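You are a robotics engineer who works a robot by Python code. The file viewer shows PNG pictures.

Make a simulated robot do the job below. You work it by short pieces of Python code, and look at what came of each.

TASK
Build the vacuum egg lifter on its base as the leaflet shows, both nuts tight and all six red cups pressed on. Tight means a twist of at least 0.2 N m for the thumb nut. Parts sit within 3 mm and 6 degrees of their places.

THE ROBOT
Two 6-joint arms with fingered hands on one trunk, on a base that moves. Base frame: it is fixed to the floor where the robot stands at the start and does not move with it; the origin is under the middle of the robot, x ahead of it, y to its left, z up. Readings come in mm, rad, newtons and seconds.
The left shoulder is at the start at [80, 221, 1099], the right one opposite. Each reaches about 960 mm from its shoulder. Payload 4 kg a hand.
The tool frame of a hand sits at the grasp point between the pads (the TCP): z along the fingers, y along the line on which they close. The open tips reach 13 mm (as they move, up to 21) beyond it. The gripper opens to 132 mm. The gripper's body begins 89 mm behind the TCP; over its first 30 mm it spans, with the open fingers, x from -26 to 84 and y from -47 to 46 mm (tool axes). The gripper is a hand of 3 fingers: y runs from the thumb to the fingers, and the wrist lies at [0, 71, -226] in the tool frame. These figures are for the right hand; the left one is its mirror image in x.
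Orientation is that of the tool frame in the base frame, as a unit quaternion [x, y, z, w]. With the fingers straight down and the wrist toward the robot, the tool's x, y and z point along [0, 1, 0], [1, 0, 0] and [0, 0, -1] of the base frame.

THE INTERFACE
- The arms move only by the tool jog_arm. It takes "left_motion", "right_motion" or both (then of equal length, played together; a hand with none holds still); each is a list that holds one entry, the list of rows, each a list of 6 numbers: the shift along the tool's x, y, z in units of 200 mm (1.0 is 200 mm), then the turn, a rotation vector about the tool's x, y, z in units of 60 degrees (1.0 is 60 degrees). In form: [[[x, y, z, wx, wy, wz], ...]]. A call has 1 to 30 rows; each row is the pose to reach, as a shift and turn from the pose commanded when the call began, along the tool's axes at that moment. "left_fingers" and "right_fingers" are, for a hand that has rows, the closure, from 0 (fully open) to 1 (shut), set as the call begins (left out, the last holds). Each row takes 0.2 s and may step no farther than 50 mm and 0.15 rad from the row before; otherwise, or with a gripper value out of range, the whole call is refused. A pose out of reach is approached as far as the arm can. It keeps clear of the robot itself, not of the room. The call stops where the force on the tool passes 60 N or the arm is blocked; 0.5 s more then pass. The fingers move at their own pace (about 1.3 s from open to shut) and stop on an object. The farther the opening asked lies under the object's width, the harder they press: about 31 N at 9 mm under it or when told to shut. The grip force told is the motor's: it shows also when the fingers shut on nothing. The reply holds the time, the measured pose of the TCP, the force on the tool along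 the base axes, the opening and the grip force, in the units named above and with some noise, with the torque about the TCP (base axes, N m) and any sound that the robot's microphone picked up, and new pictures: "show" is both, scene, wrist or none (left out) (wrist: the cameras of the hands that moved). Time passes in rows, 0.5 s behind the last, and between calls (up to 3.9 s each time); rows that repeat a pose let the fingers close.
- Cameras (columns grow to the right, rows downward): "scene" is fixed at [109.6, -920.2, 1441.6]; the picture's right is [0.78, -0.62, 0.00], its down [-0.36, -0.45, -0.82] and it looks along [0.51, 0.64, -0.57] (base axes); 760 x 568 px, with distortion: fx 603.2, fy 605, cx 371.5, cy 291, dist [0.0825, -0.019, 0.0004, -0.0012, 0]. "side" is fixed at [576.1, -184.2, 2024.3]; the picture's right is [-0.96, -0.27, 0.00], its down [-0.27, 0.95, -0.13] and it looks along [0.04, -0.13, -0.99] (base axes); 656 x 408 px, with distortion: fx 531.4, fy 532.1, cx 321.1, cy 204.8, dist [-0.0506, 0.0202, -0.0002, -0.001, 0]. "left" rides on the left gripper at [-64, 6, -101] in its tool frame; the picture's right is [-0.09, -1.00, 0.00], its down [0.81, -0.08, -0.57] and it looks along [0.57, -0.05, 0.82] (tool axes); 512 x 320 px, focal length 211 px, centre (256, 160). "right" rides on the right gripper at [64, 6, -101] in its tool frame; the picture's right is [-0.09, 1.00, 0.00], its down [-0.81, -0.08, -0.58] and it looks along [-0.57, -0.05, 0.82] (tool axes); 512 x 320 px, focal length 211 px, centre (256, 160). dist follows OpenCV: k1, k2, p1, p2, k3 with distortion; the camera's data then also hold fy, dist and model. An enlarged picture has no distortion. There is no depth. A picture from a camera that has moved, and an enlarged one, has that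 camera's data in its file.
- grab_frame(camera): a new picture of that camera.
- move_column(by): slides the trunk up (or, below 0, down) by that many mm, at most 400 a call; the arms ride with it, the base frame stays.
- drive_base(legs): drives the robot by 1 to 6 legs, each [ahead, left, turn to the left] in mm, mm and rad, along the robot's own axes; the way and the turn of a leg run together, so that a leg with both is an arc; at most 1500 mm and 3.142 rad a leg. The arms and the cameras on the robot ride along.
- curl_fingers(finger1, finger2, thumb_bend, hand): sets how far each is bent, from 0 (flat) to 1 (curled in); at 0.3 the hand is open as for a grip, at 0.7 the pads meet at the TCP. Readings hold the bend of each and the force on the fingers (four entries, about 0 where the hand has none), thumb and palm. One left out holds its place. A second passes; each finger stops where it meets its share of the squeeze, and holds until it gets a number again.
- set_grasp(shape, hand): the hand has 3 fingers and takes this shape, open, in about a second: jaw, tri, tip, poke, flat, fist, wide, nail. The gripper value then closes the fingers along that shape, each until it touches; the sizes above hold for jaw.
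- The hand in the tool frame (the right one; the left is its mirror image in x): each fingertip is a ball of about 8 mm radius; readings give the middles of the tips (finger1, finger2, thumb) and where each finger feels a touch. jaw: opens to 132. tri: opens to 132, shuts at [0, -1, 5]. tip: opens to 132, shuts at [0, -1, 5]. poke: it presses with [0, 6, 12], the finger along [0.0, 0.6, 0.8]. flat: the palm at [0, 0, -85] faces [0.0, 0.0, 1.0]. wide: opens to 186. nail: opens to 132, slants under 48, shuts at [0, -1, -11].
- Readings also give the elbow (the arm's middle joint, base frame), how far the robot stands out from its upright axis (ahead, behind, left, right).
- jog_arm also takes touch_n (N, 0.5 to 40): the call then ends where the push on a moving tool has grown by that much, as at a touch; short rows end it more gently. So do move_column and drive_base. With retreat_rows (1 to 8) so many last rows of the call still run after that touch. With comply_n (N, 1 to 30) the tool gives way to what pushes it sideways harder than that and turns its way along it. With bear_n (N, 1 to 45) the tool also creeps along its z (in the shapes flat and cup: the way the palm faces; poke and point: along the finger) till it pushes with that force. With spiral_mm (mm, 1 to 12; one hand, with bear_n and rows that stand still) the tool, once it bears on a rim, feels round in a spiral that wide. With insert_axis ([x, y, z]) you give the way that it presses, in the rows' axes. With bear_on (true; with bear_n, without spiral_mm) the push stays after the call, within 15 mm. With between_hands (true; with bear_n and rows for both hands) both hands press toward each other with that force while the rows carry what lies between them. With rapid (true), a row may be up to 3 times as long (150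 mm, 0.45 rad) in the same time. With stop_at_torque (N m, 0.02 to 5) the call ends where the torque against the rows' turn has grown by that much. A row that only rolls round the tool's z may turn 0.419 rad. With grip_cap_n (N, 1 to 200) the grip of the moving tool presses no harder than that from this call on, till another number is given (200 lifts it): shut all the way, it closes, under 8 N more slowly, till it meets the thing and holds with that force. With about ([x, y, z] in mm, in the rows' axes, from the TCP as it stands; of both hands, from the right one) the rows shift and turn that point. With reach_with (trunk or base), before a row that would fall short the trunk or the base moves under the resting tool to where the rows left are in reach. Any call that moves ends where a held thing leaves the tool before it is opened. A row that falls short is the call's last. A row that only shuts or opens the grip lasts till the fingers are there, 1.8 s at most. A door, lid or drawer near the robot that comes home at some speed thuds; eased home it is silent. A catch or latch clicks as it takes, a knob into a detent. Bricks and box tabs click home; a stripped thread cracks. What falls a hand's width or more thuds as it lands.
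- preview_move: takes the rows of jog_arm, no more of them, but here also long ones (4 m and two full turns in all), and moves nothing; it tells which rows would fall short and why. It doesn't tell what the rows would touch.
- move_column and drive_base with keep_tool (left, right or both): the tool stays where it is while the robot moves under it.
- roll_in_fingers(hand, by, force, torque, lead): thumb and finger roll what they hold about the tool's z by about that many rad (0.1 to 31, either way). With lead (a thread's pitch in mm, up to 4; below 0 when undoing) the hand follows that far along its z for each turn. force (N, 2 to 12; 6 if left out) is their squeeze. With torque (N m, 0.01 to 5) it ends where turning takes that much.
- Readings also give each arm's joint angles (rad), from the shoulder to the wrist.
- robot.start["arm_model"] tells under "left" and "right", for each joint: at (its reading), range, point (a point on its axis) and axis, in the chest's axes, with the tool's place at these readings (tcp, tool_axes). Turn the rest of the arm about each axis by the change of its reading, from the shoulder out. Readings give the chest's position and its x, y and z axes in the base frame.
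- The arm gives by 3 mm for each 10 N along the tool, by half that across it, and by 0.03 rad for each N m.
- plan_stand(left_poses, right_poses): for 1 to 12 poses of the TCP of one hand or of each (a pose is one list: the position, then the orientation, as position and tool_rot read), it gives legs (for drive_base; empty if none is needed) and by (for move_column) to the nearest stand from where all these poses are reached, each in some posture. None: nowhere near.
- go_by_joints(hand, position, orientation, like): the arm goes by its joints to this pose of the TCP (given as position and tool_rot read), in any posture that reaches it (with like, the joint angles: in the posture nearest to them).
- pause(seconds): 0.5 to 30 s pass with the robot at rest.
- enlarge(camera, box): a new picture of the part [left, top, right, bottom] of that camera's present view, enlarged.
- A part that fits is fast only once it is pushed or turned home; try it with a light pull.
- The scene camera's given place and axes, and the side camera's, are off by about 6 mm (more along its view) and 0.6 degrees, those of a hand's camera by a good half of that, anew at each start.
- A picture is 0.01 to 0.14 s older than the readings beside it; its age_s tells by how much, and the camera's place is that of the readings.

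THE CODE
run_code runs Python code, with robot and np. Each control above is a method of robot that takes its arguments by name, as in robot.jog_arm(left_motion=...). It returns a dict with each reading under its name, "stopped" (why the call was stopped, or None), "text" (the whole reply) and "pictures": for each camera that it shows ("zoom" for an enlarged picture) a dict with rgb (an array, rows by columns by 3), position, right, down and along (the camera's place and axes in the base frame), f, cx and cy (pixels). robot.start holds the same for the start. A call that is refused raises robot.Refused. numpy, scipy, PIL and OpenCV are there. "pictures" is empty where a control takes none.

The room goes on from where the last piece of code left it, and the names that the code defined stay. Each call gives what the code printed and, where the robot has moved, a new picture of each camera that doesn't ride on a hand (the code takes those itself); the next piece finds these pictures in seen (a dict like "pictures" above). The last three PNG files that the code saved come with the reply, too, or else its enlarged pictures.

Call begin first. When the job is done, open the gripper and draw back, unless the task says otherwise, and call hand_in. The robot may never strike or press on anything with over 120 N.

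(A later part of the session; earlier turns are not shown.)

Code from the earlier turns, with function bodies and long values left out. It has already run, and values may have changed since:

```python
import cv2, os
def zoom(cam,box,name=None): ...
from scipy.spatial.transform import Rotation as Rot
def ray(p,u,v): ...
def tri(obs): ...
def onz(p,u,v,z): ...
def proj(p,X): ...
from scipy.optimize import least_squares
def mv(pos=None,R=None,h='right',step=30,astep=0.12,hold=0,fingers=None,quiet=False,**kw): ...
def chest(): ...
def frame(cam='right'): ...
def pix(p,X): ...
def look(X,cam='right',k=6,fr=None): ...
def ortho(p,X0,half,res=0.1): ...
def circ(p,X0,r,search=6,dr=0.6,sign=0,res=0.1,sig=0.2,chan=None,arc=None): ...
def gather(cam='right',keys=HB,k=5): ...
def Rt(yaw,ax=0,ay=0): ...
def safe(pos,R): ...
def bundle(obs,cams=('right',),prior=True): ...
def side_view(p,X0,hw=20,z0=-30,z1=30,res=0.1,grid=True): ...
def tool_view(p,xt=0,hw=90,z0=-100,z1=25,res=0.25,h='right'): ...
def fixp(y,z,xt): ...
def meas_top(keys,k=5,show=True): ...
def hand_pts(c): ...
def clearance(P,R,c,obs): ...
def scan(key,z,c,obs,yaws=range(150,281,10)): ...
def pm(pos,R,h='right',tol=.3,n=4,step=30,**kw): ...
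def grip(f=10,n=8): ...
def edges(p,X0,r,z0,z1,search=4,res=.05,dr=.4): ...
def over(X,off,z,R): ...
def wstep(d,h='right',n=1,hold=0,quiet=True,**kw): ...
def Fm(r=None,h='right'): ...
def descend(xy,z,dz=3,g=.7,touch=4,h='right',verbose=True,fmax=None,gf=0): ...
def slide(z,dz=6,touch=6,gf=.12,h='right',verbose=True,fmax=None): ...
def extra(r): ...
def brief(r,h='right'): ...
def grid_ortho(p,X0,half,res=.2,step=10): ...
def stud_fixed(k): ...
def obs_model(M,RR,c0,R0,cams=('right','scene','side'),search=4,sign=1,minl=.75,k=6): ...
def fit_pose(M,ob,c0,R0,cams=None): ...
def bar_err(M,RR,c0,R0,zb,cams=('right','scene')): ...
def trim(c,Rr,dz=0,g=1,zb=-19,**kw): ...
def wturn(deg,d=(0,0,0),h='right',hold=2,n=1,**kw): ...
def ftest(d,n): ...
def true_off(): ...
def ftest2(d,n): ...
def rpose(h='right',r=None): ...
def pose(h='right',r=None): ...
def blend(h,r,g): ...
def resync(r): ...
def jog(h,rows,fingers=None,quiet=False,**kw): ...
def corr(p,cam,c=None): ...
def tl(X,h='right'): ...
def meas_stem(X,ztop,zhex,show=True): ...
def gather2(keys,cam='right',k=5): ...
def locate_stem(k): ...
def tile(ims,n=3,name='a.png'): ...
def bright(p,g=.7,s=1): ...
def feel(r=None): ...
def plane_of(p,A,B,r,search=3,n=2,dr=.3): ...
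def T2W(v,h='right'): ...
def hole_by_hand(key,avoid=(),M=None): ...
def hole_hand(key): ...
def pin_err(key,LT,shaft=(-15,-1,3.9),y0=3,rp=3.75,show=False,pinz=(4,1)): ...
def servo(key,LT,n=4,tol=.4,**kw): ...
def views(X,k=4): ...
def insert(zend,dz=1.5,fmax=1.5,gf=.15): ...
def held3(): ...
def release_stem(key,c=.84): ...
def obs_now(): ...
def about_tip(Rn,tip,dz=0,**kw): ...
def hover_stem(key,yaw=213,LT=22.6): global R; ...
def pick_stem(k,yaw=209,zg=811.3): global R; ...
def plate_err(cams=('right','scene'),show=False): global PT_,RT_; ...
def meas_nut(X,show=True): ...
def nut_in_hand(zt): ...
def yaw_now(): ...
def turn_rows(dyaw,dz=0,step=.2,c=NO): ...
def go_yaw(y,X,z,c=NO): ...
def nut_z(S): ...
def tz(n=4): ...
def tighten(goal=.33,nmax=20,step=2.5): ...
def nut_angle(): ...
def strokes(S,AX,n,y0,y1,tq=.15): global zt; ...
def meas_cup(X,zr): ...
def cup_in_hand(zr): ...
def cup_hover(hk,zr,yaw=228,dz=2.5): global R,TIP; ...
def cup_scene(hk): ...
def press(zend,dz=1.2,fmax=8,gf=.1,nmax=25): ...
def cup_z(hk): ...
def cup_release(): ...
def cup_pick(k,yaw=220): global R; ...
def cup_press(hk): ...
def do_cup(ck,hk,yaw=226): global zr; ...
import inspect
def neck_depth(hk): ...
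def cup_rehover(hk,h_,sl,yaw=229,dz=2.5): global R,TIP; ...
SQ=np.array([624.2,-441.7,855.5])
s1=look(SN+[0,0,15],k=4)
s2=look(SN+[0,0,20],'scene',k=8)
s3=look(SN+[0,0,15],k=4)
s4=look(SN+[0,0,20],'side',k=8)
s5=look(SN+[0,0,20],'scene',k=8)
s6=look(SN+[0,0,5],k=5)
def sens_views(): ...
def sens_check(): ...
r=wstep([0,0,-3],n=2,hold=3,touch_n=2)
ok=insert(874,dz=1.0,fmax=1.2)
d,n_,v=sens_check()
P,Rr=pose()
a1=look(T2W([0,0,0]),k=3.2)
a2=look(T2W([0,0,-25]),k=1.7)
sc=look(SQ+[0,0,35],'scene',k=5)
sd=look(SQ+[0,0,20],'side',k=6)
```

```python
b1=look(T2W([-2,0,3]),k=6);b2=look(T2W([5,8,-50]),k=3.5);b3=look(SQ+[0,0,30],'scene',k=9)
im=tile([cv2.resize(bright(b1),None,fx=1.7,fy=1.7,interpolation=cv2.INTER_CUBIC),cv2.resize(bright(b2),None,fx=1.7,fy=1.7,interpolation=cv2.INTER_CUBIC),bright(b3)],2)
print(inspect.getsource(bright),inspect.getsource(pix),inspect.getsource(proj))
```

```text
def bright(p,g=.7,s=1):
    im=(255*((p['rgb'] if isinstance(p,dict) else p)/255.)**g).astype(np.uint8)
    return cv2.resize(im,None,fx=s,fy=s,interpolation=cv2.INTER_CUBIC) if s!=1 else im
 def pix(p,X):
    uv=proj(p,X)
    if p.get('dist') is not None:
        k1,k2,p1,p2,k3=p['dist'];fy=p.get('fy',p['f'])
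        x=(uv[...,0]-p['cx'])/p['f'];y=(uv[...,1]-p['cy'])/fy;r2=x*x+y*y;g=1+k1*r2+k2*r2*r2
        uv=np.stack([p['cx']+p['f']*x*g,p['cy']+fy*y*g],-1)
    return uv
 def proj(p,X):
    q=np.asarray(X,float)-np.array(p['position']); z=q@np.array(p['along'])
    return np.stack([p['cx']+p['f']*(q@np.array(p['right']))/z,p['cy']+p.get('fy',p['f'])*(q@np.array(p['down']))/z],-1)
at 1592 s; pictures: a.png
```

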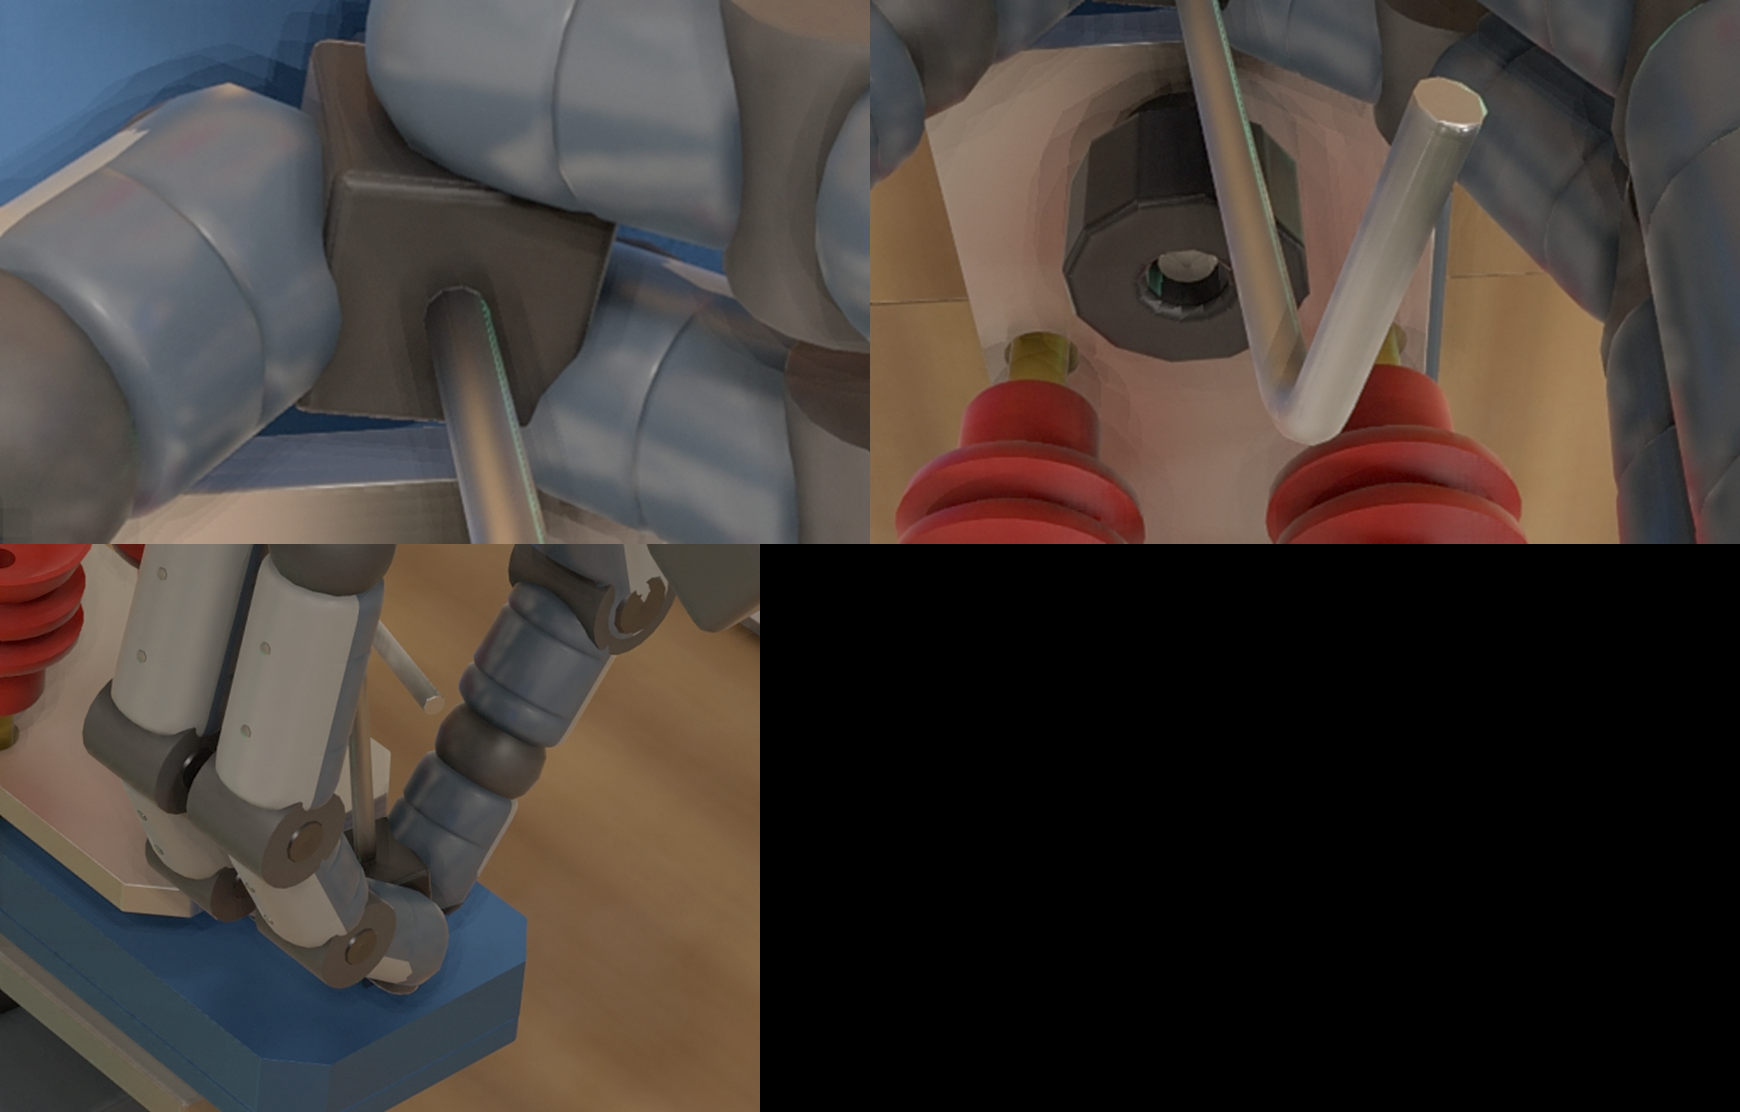

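```python
hc=7.6
def sens_fit(obs,x0=None,extra_=None):
    def res(v):
        Rm=Rot.from_rotvec(v[3:6]).as_matrix();out=[]
        for p,m,uv in obs:
            X=v[:3]+Rm@np.array(m,float);o,d=ray(p,*uv);e=np.cross(X-o,d);out+=list(e)
        return out
    s=least_squares(res,np.r_[T2W([0,0,0]),0,0,0] if x0 is None else x0,loss='soft_l1',f_scale=.3)
    Rm=Rot.from_rotvec(s.x[3:6]).as_matrix()
    print('top',s.x[:3],'axis',Rm[:,2].round(3).tolist(),'yaw %.1f'%np.degrees(np.arctan2(Rm[1,0],Rm[0,0])),'tip',s.x[:3]+Rm@[0,0,-25.6],'res',np.linalg.norm(np.reshape(s.fun,(-1,3)),axis=1).round(2))
    return s.x[:3],Rm
k=1.7
ob=[(b1,(hc,-hc,0),(338/k,176/k)),(b1,(-hc,-hc,0),(616/k,218/k)),(b1,(hc,hc,0),(294/k,408/k)),(b1,(hc,-hc,-15.2),(314/k,41/k)),(b1,(0,0,0),(457/k,318/k)),
    (b2,(0,0,50),(438/k,405/k)),(b2,(0,-25.4,50),(579/k,102/k))]
Xs,Rs=sens_fit(ob)
Xs2,Rs2=sens_fit(ob+[(b3,(0,-25.4,50),(434,160)),(b3,(0,0,0),(366,314))])
print('in tool',tl(Xs),tl(Xs2))
print('end tri',tri([(b2,579/k,102/k),(b3,434,160)]),'base tri',tri([(b1,457/k,318/k),(b3,366,314)]))
# reference: same fit on the undisturbed sensor in the tray
sens_fit([(s6,(hc,-hc,0),(202,113)),(s6,(-hc,-hc,0),(290,107)),(s6,(hc,hc,0),(211,200)),(s6,(-hc,hc,0),(296,192)),(s6,(0,0,50),(248,272)),(s6,(0,-25.4,50),(228,77))],x0=np.r_[771,-62,815,0,0,0])
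```

```text
top [ 622.02 -443.04  879.29] axis [-0.147, 0.039, 0.988] yaw -18.5 tip [ 625.79 -444.05  853.99] res [0.42 0.42 0.34 0.06 0.28 0.09 0.03]
top [ 621.83 -443.39  879.98] axis [-0.142, 0.038, 0.989] yaw -17.6 tip [ 625.47 -444.36  854.66] res [0.46 0.56 0.47 0.05 0.11 0.29 0.35 2.72 1.73]
in tool [-1.03  0.99 -3.25] [-0.69  1.16 -3.95]
end tri (array([ 607.17, -466.73,  931.91]), [1.16, 1.16]) base tri (array([ 621.7 , -441.93,  879.22]), [0.71, 0.71])
top [770.97 -64.29 821.5 ] axis [0.012, -0.018, 1.0] yaw -1.6 tip [770.65 -63.84 795.91] res [0.16 0.21 0.05 0.1  0.09 0.09]
at 1592 s; pictures: none, as the robot has not moved
```

```python
P,Rr=pose()
TIPS=tl([625.7,-444.1,854.4]);RsT=Rr.T@Rs;AXS=RsT[:,2]
Q=Rot.from_euler('z',-1.2,degrees=True).as_matrix()@Rs.T;rv=Rot.from_matrix(Q).as_rotvec();print(np.degrees(rv),TIPS)
def st(r): print('  ',r['right_width'],r['right_finger forces'],r['right_fingertips'],r['right_wrist_force']);return r['right_finger forces'][4]>1.2
r=wstep([0,0,1.5],n=2,hold=1);ok=st(r)
if ok:
    r=wstep([0,0,2],n=2,hold=1);ok=st(r)
T0=T2W(TIPS);T1=np.r_[624.0,-443.7,T0[2]+.5]
for f in (.25,.5,.75,1):
    if not ok: break
    R=Rot.from_rotvec(rv*f).as_matrix()@Rr
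    r=mv(T0+(T1-T0)*f-R@TIPS,R,astep=.03,quiet=True,hold=1 if f<1 else 3);ok=st(r)
print(ok,T2W(TIPS),pose()[0]);feel()
b1=look(T2W([-1,0,5]),k=5);b2=look(T2W([5,8,-50]),k=3.5);b3=look(SQ+[0,0,30],'scene',k=8)
tile([bright(b1,s=1.7),bright(b2,s=1.7),bright(b3),side_view(b3,SQ,22,-10,50,res=.11)],2)
```

```text
[ 0.98  8.76 17.18] [ 0.52 -2.26 21.68]
   7.3 [0.1, 1.6, 0.1, 0.0, 2.5, 0.0] [[12.0, 6.3, 2.6], [-12.5, 10.1, 4.7], [0.4, -11.5, 3.2]] [0.4, -0.7, 0.4]
   6.8 [0.2, 2.2, 0.0, 0.0, 2.3, 0.0] [[12.0, 6.3, 2.6], [-12.5, 10.1, 4.7], [0.4, -11.5, 3.2]] [0.7, -0.7, -0.2]
   6.4 [0.1, 2.4, 0.0, 0.1, 2.3, 0.1] [[12.2, 4.9, 3.1], [-12.5, 10.1, 4.7], [0.4, -11.5, 3.2]] [0.0, 0.6, -1.1]
   6.4 [0.2, 2.3, 0.1, 0.0, 2.5, 0.0] [[12.2, 4.9, 3.1], [-12.5, 10.1, 4.7], [0.4, -11.5, 3.2]] [0.4, 1.0, 0.7]
   6.4 [0.2, 2.3, 0.0, 0.0, 2.3, 0.0] [[12.2, 4.9, 3.1], [-12.5, 10.1, 4.7], [0.4, -11.5, 3.2]] [0.1, -0.6, -0.5]
   6.4 [0.2, 2.3, 0.1, 0.1, 2.4, 0.1] [[12.2, 4.9, 3.1], [-12.5, 10.1, 4.7], [0.4, -11.5, 3.2]] [-0.6, -0.2, -0.2]
True [ 624.14 -443.87  858.47] [ 624.9  -444.43  880.24]
tips [[12.2, 4.9, 3.1], [-12.5, 10.1, 4.7], [0.4, -11.5, 3.2]] f [0.2, 2.3, 0.1, 0.1, 2.4, 0.1] touch [None, [-10.6, 7.6, 5.4], [-1.0, -7.2, 3.6]] w 6.4 F [-0.09  0.04 -0.36]
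at 1598 s; pictures: scene, side, a.png
```

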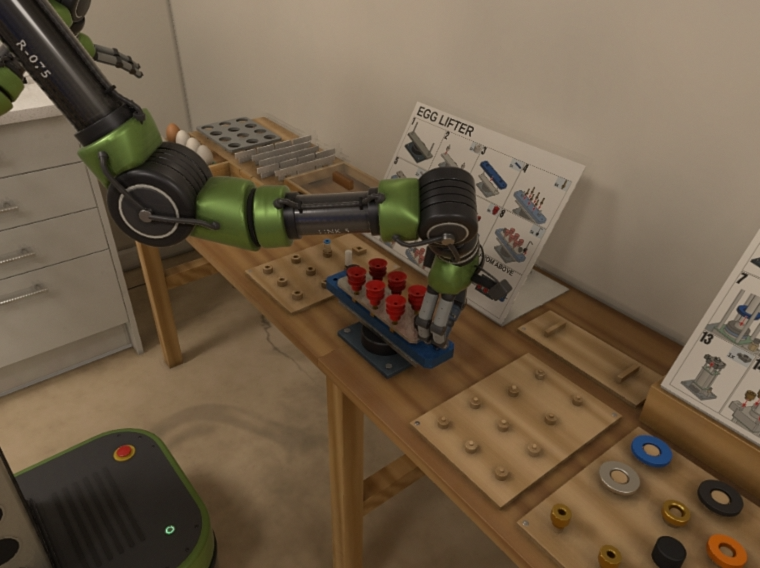

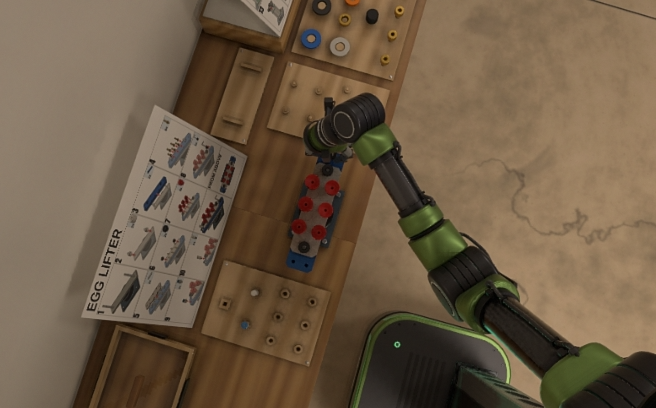

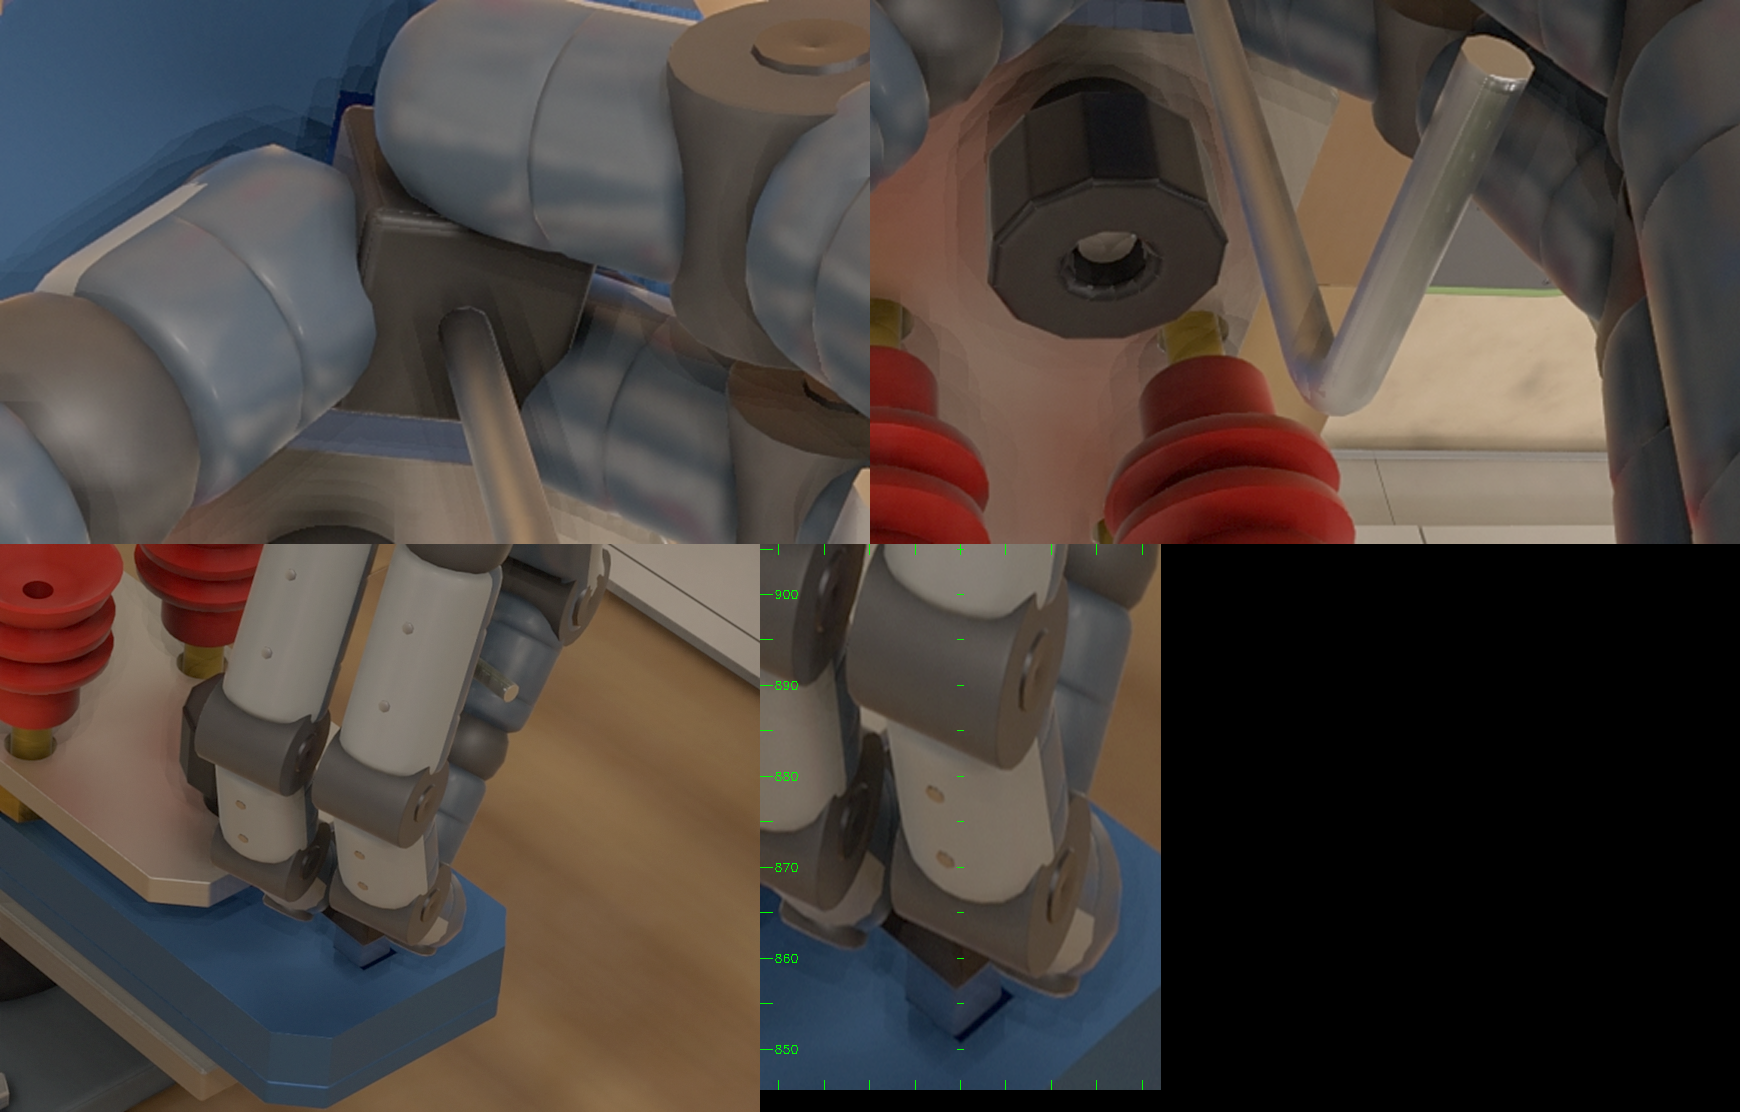

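```python
ob=[(b1,(hc,-hc,0),(371/k,211/k)),(b1,(-hc,-hc,0),(597/k,262/k)),(b1,(hc,-hc,-15.2),(346/k,104/k)),(b1,(0,0,0),(467/k,335/k)),
    (b2,(0,0,50),(469/k,378/k)),(b2,(0,-25.4,50),(627/k,60/k))]
Xs,Rs=sens_fit(ob)
print('end tri',tri([(b2,627/k,60/k),(b3,510,148)]))
b4=look(SQ+[0,0,4],'scene',k=14);b5=look(SQ,k=8)
def draw_sq(p,C,half,z,Rz=None,col=(0,255,0),im=None,s=1):
    Rz=Rot.from_euler('z',-1.1,degrees=True).as_matrix() if Rz is None else Rz
    pts=np.array([pix(p,np.array(C)+Rz@[a*half,b*half,z]) for a,b in[(1,1),(1,-1),(-1,-1),(-1,1)]])*s-.5
    cv2.polylines(im,[(pts*16).astype(np.int32)],True,col,1,cv2.LINE_AA,4)
i4=bright(b4,.55);j4=i4.copy();draw_sq(b4,SQ,4.25,0,im=j4)
tile([i4,j4,bright(b5,.55),grid_ortho(b5,[624,-444,855.5],12,.05,2)],2)
```

```text
top [ 623.7  -443.98  883.29] axis [-0.021, -0.036, 0.999] yaw -3.9 tip [ 624.23 -443.06  857.71] res [0.49 0.87 0.28 0.48 0.19 0.1 ]
end tri (array([ 622.26, -471.99,  934.47]), [0.62, 0.62])
at 1598 s; pictures: a.png
```

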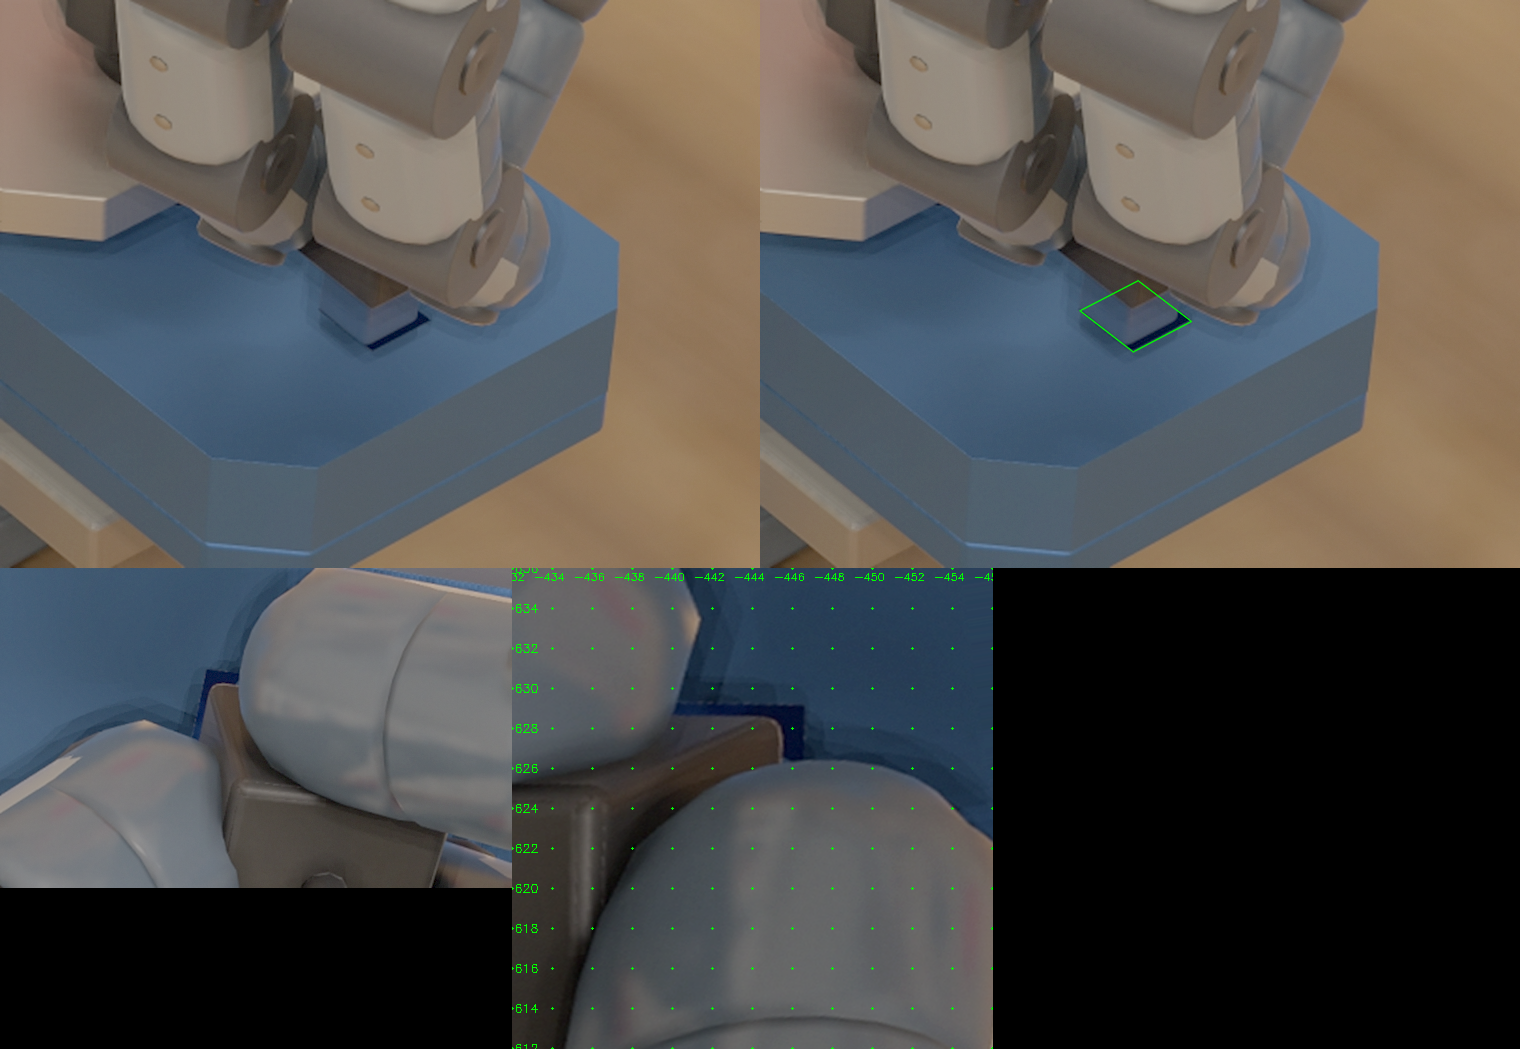

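```python
def fit2(obs,x0,dims,fit_dims=False):
    # obs: (picture, group, model fn, uv); each group has its own small shift
    G=sorted({o[1] for o in obs})
    def res(v):
        Rm=Rot.from_rotvec(v[3:6]).as_matrix();D=v[6:9] if fit_dims else dims;out=[]
        for p,g,m,uv in obs:
            X=v[:3]+Rm@np.array(m(*D),float)+v[9+3*G.index(g):12+3*G.index(g)];o,d=ray(p,*uv);out+=list(np.cross(X-o,d))
        out+=list(v[9:]*.12)+list((v[6:9]-dims)*.01)
        return out
    s=least_squares(res,np.r_[x0,0,0,0,dims,np.zeros(3*len(G))],loss='soft_l1',f_scale=.3)
    Rm=Rot.from_rotvec(s.x[3:6]).as_matrix()
    print('top',s.x[:3],'axis',Rm[:,2].round(3).tolist(),'yaw %.1f'%np.degrees(np.arctan2(Rm[1,0],Rm[0,0])),'dims',s.x[6:9],'shifts',dict(zip(G,s.x[9:].reshape(-1,3).round(1).tolist())))
    print('  res',np.linalg.norm(np.reshape(s.fun[:3*len(obs)],(-1,3)),axis=1).round(2))
    return s.x[:3],Rm,s.x[6:9]
cr=lambda a,b,z=0:(lambda h,H,L:(a*h,b*h,z*2*h));EL=lambda h,H,L:(0,0,H);EN=lambda h,H,L:(0,-L,H);pg=lambda a,b:(lambda h,H,L:(a*3.8,b*3.8,-2*h-10))
ref=[(s6,'a',cr(1,-1),(202,113)),(s6,'a',cr(-1,-1),(290,107)),(s6,'a',cr(1,1),(211,200)),(s6,'a',cr(-1,1),(296,192)),(s6,'a',EL,(248,272)),(s6,'a',EN,(228,77)),
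 (s1,'b',EL,(178,235)),(s1,'b',EN,(221,106)),(s3,'c',EL,(135,204)),(s3,'c',EN,(204,123)),(s4,'d',EL,(268,225)),(s4,'d',EN,(295,134)),
 (s5,'e',cr(-1,1),(345,303)),(s5,'e',cr(-1,-1),(381,325)),(s5,'e',cr(1,-1),(427,310)),(s5,'e',cr(-1,-1,-1),(381,377)),(s2,'e',cr(-1,-1),(381,325))][:-1]
_,_,DM=fit2(ref,[771,-62,815],np.array([7.6,50.5,25.4]),True)
ob=[(b1,'h',cr(1,-1),(371/k,211/k)),(b1,'h',cr(1,-1,-1),(346/k,104/k)),(b1,'h',cr(0,0),(467/k,335/k)),(b2,'h',EL,(469/k,378/k)),(b2,'h',EN,(627/k,60/k)),
 (b3,'s',EN,(510,148)),(b4,'s',pg(-1,-1),(367,346)),(b4,'s',pg(1,-1),(418,315)),(b4,'s',pg(-1,1),(320,311)),(b4,'s',cr(-1,-1,-1),(374,308))]
Xs,Rs,_=fit2(ob,[624,-443,881],DM)
Xs,Rs,_=fit2(ob,[624,-443,881],DM,True)
```

```text
top [769.83 -64.24 819.99] axis [0.013, 0.01, 1.0] yaw -0.9 dims [ 7.5  46.26 25.57] shifts {'a': [1.1, -0.7, 3.5], 'b': [0.5, -0.6, 1.0], 'c': [-0.1, 1.0, -1.1], 'd': [0.0, 0.6, -0.1], 'e': [-1.8, -0.2, -2.7]}
  res [0.34 0.22 0.18 0.13 0.19 0.32 0.11 0.12 0.28 0.29 0.26 0.26 0.22 0.26 0.23 0.19]
top [ 619.56 -449.45  891.01] axis [-0.004, -0.008, 1.0] yaw 1.5 dims [ 7.5  46.26 25.57] shifts {'h': [5.3, 0.5, -0.5], 's': [-5.3, -0.5, 0.5]}
  res [0.47 0.43 0.64 0.85 1.07 3.38 0.19 0.18 0.32 0.36]
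top [ 622.85 -441.72  880.59] axis [-0.008, -0.041, 0.999] yaw -1.5 dims [ 8.14 53.33 26.84] shifts {'h': [-0.9, 0.3, -1.5], 's': [0.9, -0.3, 1.5]}
  res [0.36 0.07 0.34 0.59 0.39 0.13 0.21 0.25 0.66 0.52]
at 1598 s; pictures: none, as the robot has not moved
```

```python
P,Rr=pose();TIPS=tl([624.3,-442.3,856.0])
axw=np.array([-.012,-.038,1.]);axw/=np.linalg.norm(axw);AXS=Rr.T@axw
r=wstep([0,0,1.2],hold=1);st(r)
R=Rot.from_rotvec(np.cross(axw,[0,0,1])).as_matrix()@Rr
r=mv(T2W(TIPS)+[.2,-.7,0]-R@TIPS,R,astep=.02,hold=3,quiet=True);st(r);print(Fm())
def peg_views():
    b4=look(SQ+[0,0,4],'scene',k=19);b5=look(SQ,k=8);j4=bright(b4,.55);i4=j4.copy();draw_sq(b4,SQ,4.25,0,im=j4)
    c=pix(b4,SQ).astype(int);cut=lambda im:cv2.resize(im[c[1]-120:c[1]+90,c[0]-140:c[0]+140],None,fx=2.2,fy=2.2,interpolation=cv2.INTER_CUBIC)
    tile([cut(i4),cut(j4),grid_ortho(b5,[624,-444,855.5],11.5,.05,2),bright(look(T2W([0,2,-22]),k=1.9))],2);return b4,b5
b4,b5=peg_views()
```

```text
6.4 [0.2, 2.3, 0.1, 0.0, 2.4, 0.1] [[12.2, 4.9, 3.1], [-12.5, 10.1, 4.7], [0.4, -11.5, 3.2]] [0.7, -0.1, -0.7]
   6.4 [0.1, 2.3, 0.0, 0.1, 2.4, 0.1] [[12.2, 4.9, 3.1], [-12.5, 10.1, 4.7], [0.4, -11.5, 3.2]] [-0.5, -0.3, -0.6]
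[-0.16  0.21 -0.39]
at 1600 s; pictures: scene, side, a.png
```

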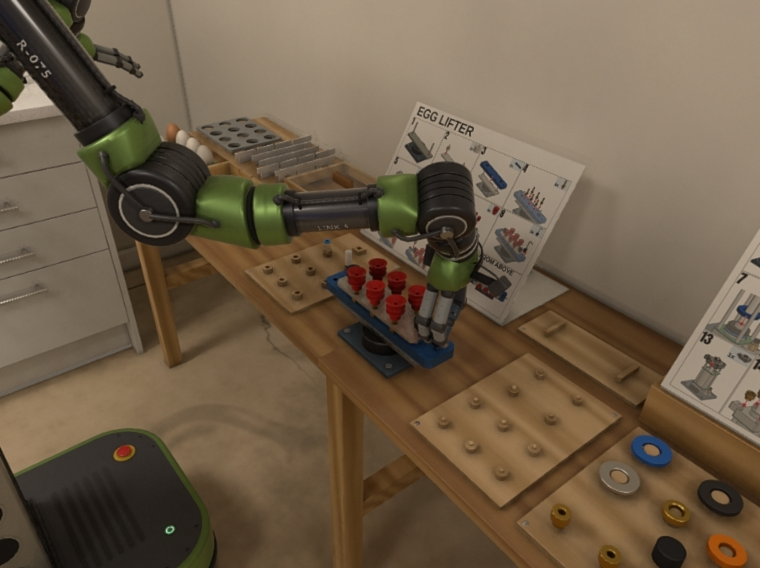

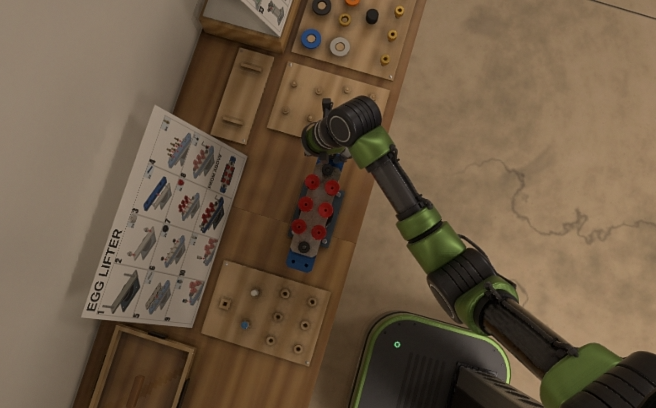

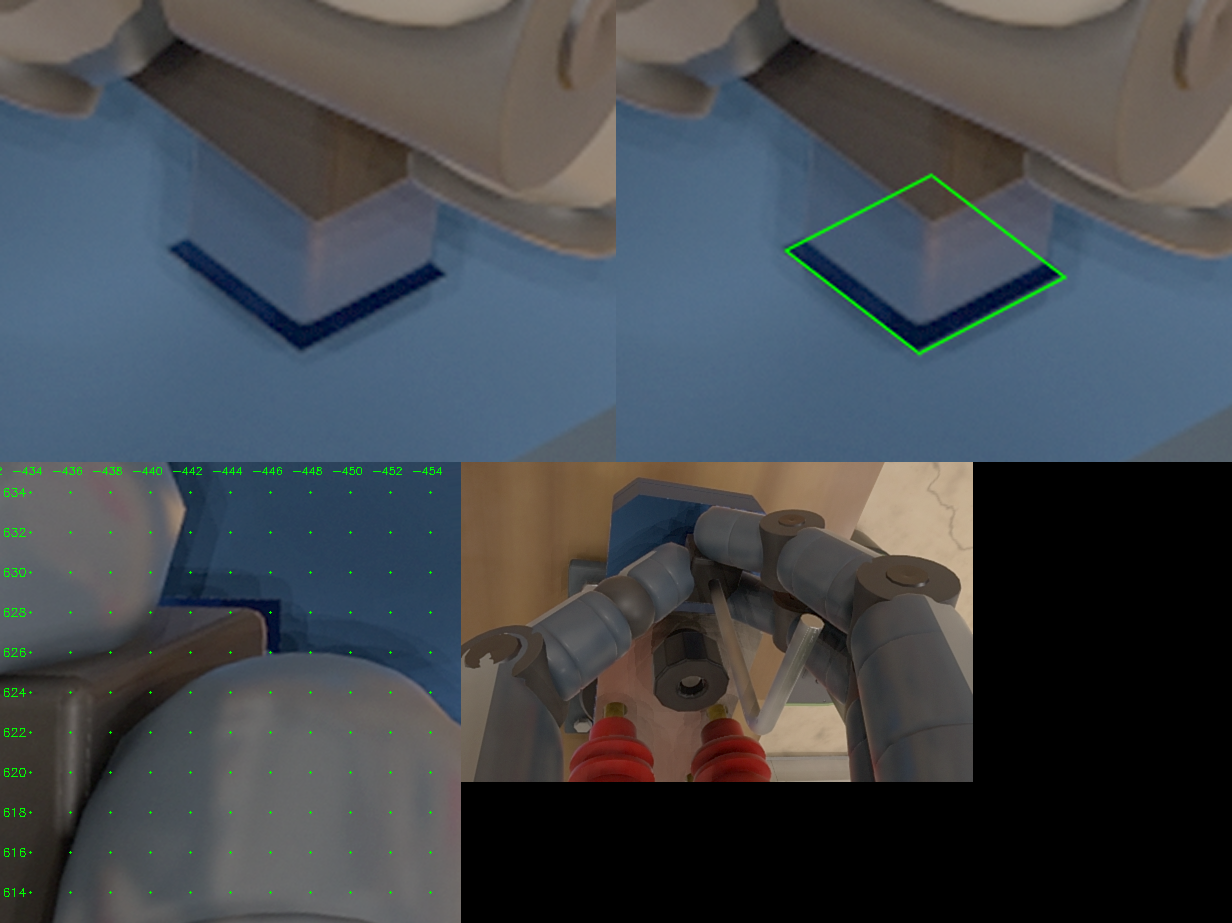

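```python
for i in range(3):
    r=wstep([-.05 if i==0 else 0,.1 if i==0 else 0,-.9],hold=3);st(r);print(round(pose()[0][2],1),Fm())
    if Fm()[2]>.4 or r['right_width']<5.5: break
b4,b5=peg_views()
```

```text
6.4 [0.2, 2.3, 0.0, 0.1, 2.4, 0.0] [[12.2, 4.9, 3.1], [-12.5, 10.1, 4.7], [0.4, -11.5, 3.2]] [0.6, 0.8, 0.1]
880.3 [ 0.02 -0.13 -0.18]
   6.4 [0.1, 2.2, 0.0, 0.1, 2.4, 0.1] [[12.2, 4.9, 3.1], [-12.5, 10.1, 4.7], [0.4, -11.5, 3.2]] [-0.3, -0.9, -0.6]
879.6 [ 0.17  0.4  -0.16]
   6.4 [0.2, 2.3, 0.0, 0.0, 2.4, 0.0] [[12.2, 4.9, 3.1], [-12.5, 10.1, 4.7], [0.4, -11.5, 3.2]] [0.1, 0.7, -0.1]
878.6 [0.13 0.04 0.07]
at 1602 s; pictures: scene, side, a.png
```

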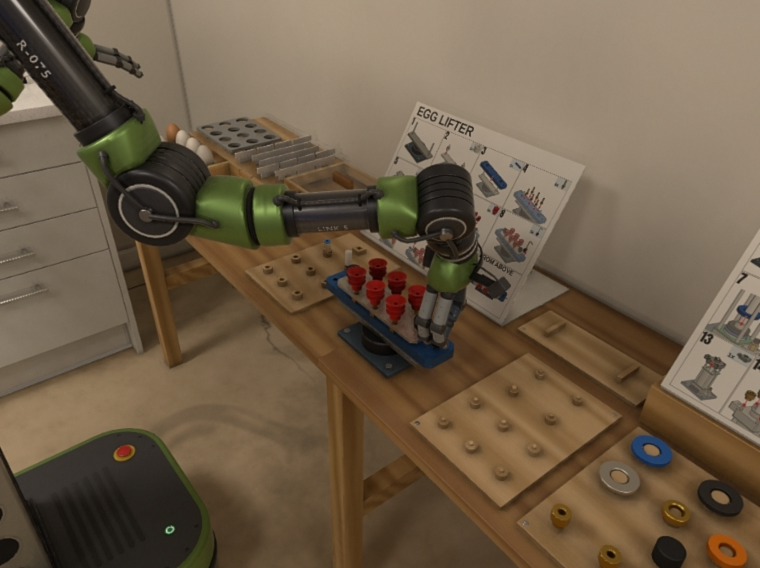

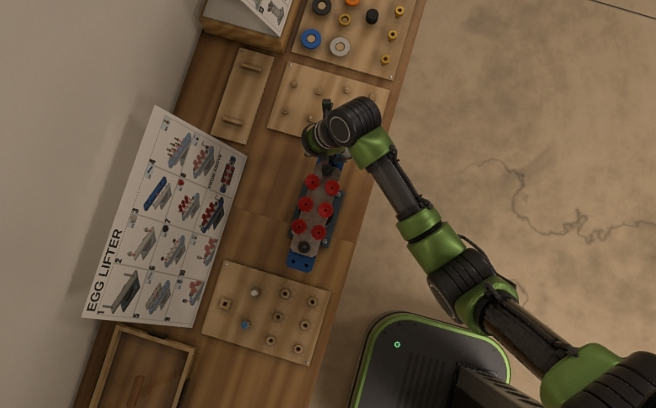

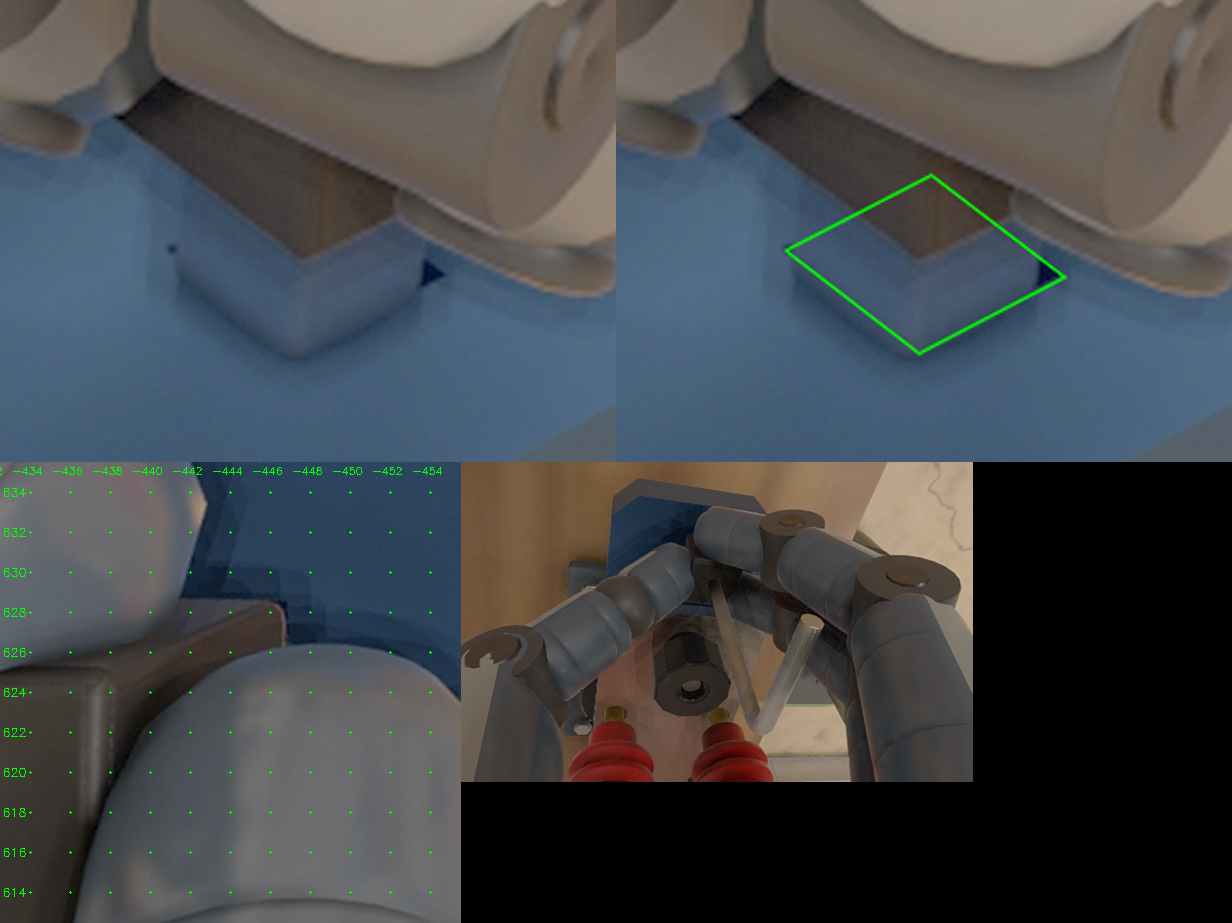

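```python
def rod_patch():
    p=zoom('right',[230,150,330,230]) if False else look(T2W([8,10,-52]),k=4)
    return p
def rod_shift(p0,p1,box):
    g=lambda p:cv2.cvtColor(p['rgb'],cv2.COLOR_RGB2GRAY).astype(np.float32)
    t=g(p0)[box[1]:box[3],box[0]:box[2]];m=cv2.matchTemplate(g(p1),t,cv2.TM_CCOEFF_NORMED);_,mx,_,loc=cv2.minMaxLoc(m)
    return loc[0]-box[0],loc[1]-box[1],round(mx,2)
p0=rod_patch();g0=cv2.cvtColor(p0['rgb'],cv2.COLOR_RGB2GRAY)
uv=pix(p0,pose()[0]+pose()[1]@(Rr.T@(np.array([622.26,-471.99,934.47])-P))).astype(int);print(uv)
box=[max(uv[0]-32,0),max(uv[1]-28,0),uv[0]+32,uv[1]+40]
for i in range(5):
    r=wstep([0,0,-1],hold=3);p1=rod_patch();s_=rod_shift(p0,p1,box);print(round(pose()[0][2],1),Fm(),r['right_width'],r['right_finger forces'],s_)
    if Fm()[2]>.6 or r['right_width']<5.5 or np.hypot(*s_[:2])>18: break
b4,b5=peg_views()
```

```text
[360  36]
877.3 [ 0.44 -0.05  0.68] 6.1 [0.1, 2.0, 0.0, 0.0, 2.6, 0.1] (np.int64(28), np.int64(40), 0.91)
at 1603 s; pictures: scene, side, a.png
```

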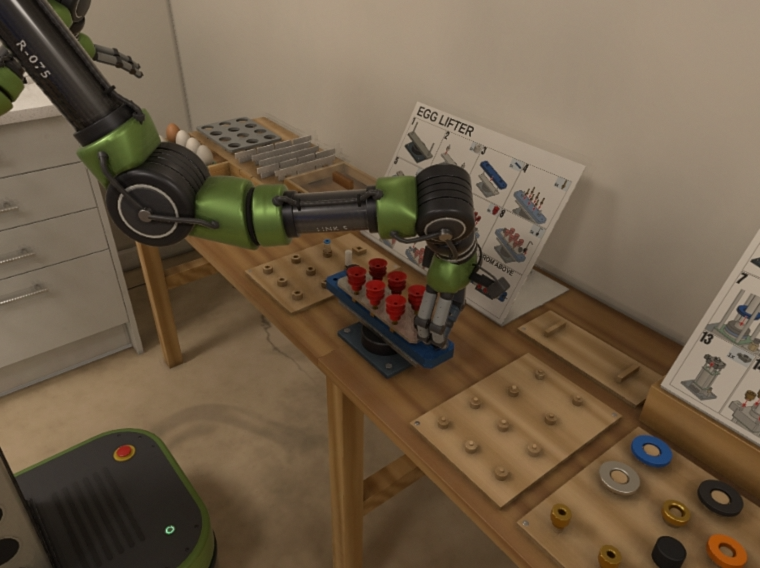

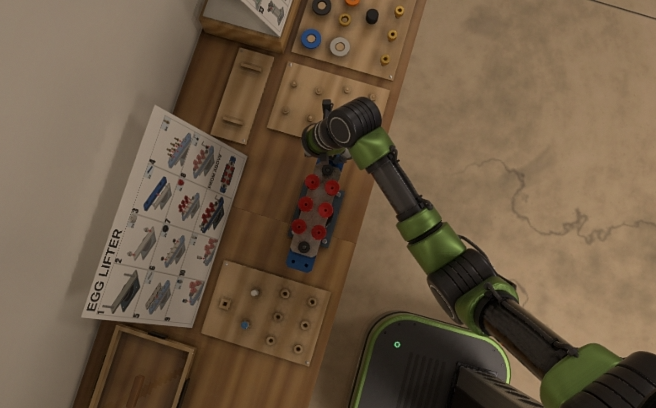

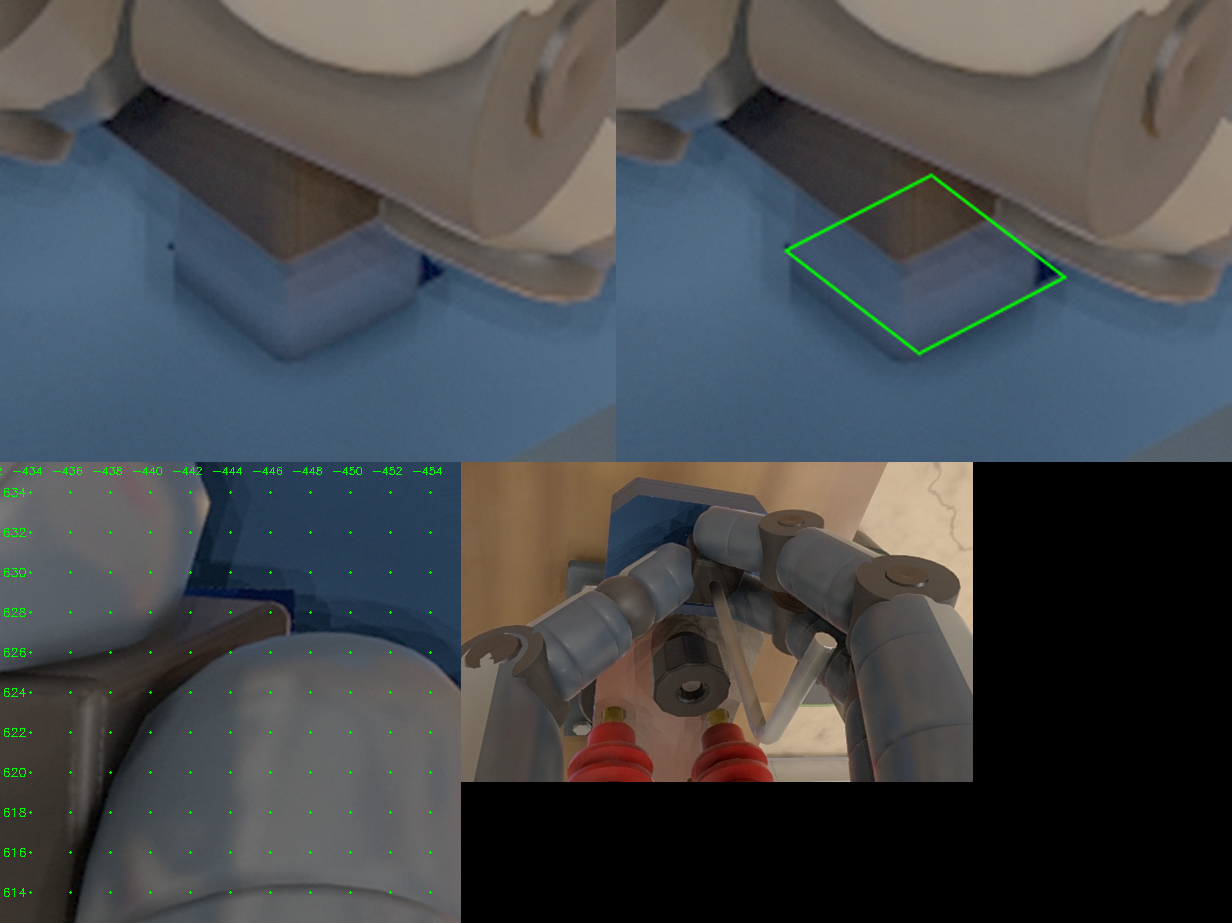

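```python
c=pix(b4,SQ).astype(int);U=lambda x,y:(c[0]-140+x/2.2,c[1]-120+y/2.2)
def sq_from(L,F,Rr_,z=855.5):
    L,F,Rr_=[onz(b4,*U(*q),z)[:2] for q in (L,F,Rr_)]
    return (L+Rr_)/2,np.degrees(np.arctan2(*(Rr_-F)[::-1])),np.degrees(np.arctan2(*(L-F)[::-1]))-90,np.linalg.norm(L-F),np.linalg.norm(Rr_-F),np.degrees(np.arctan2(*(Rr_-L)[::-1]))+45
print('hole',sq_from((168,248),(301,351),(445,274)))
print('peg',sq_from((176,279),(288,364),(417,299)))
b1=look(T2W([-1,0,5]),k=5);b2=look(T2W([5,8,-50]),k=3.5);b3=look(SQ+[0,0,30],'scene',k=8)
tile([bright(b1,s=1.7),bright(b2,s=1.7),bright(b3)],2)
```

```text
hole (array([ 624.24, -441.47]), np.float64(-0.5048426693498897), np.float64(-1.1912521103939184), np.float64(8.501467348702022), np.float64(8.4753658083237), np.float64(-0.9372001425759393))
peg (array([ 622.6 , -442.57]), np.float64(-2.0145324500920787), np.float64(-0.5156067808951548), np.float64(7.059083069472286), np.float64(7.398209292023268), np.float64(0.043987237748936536))
at 1603 s; pictures: a.png
```

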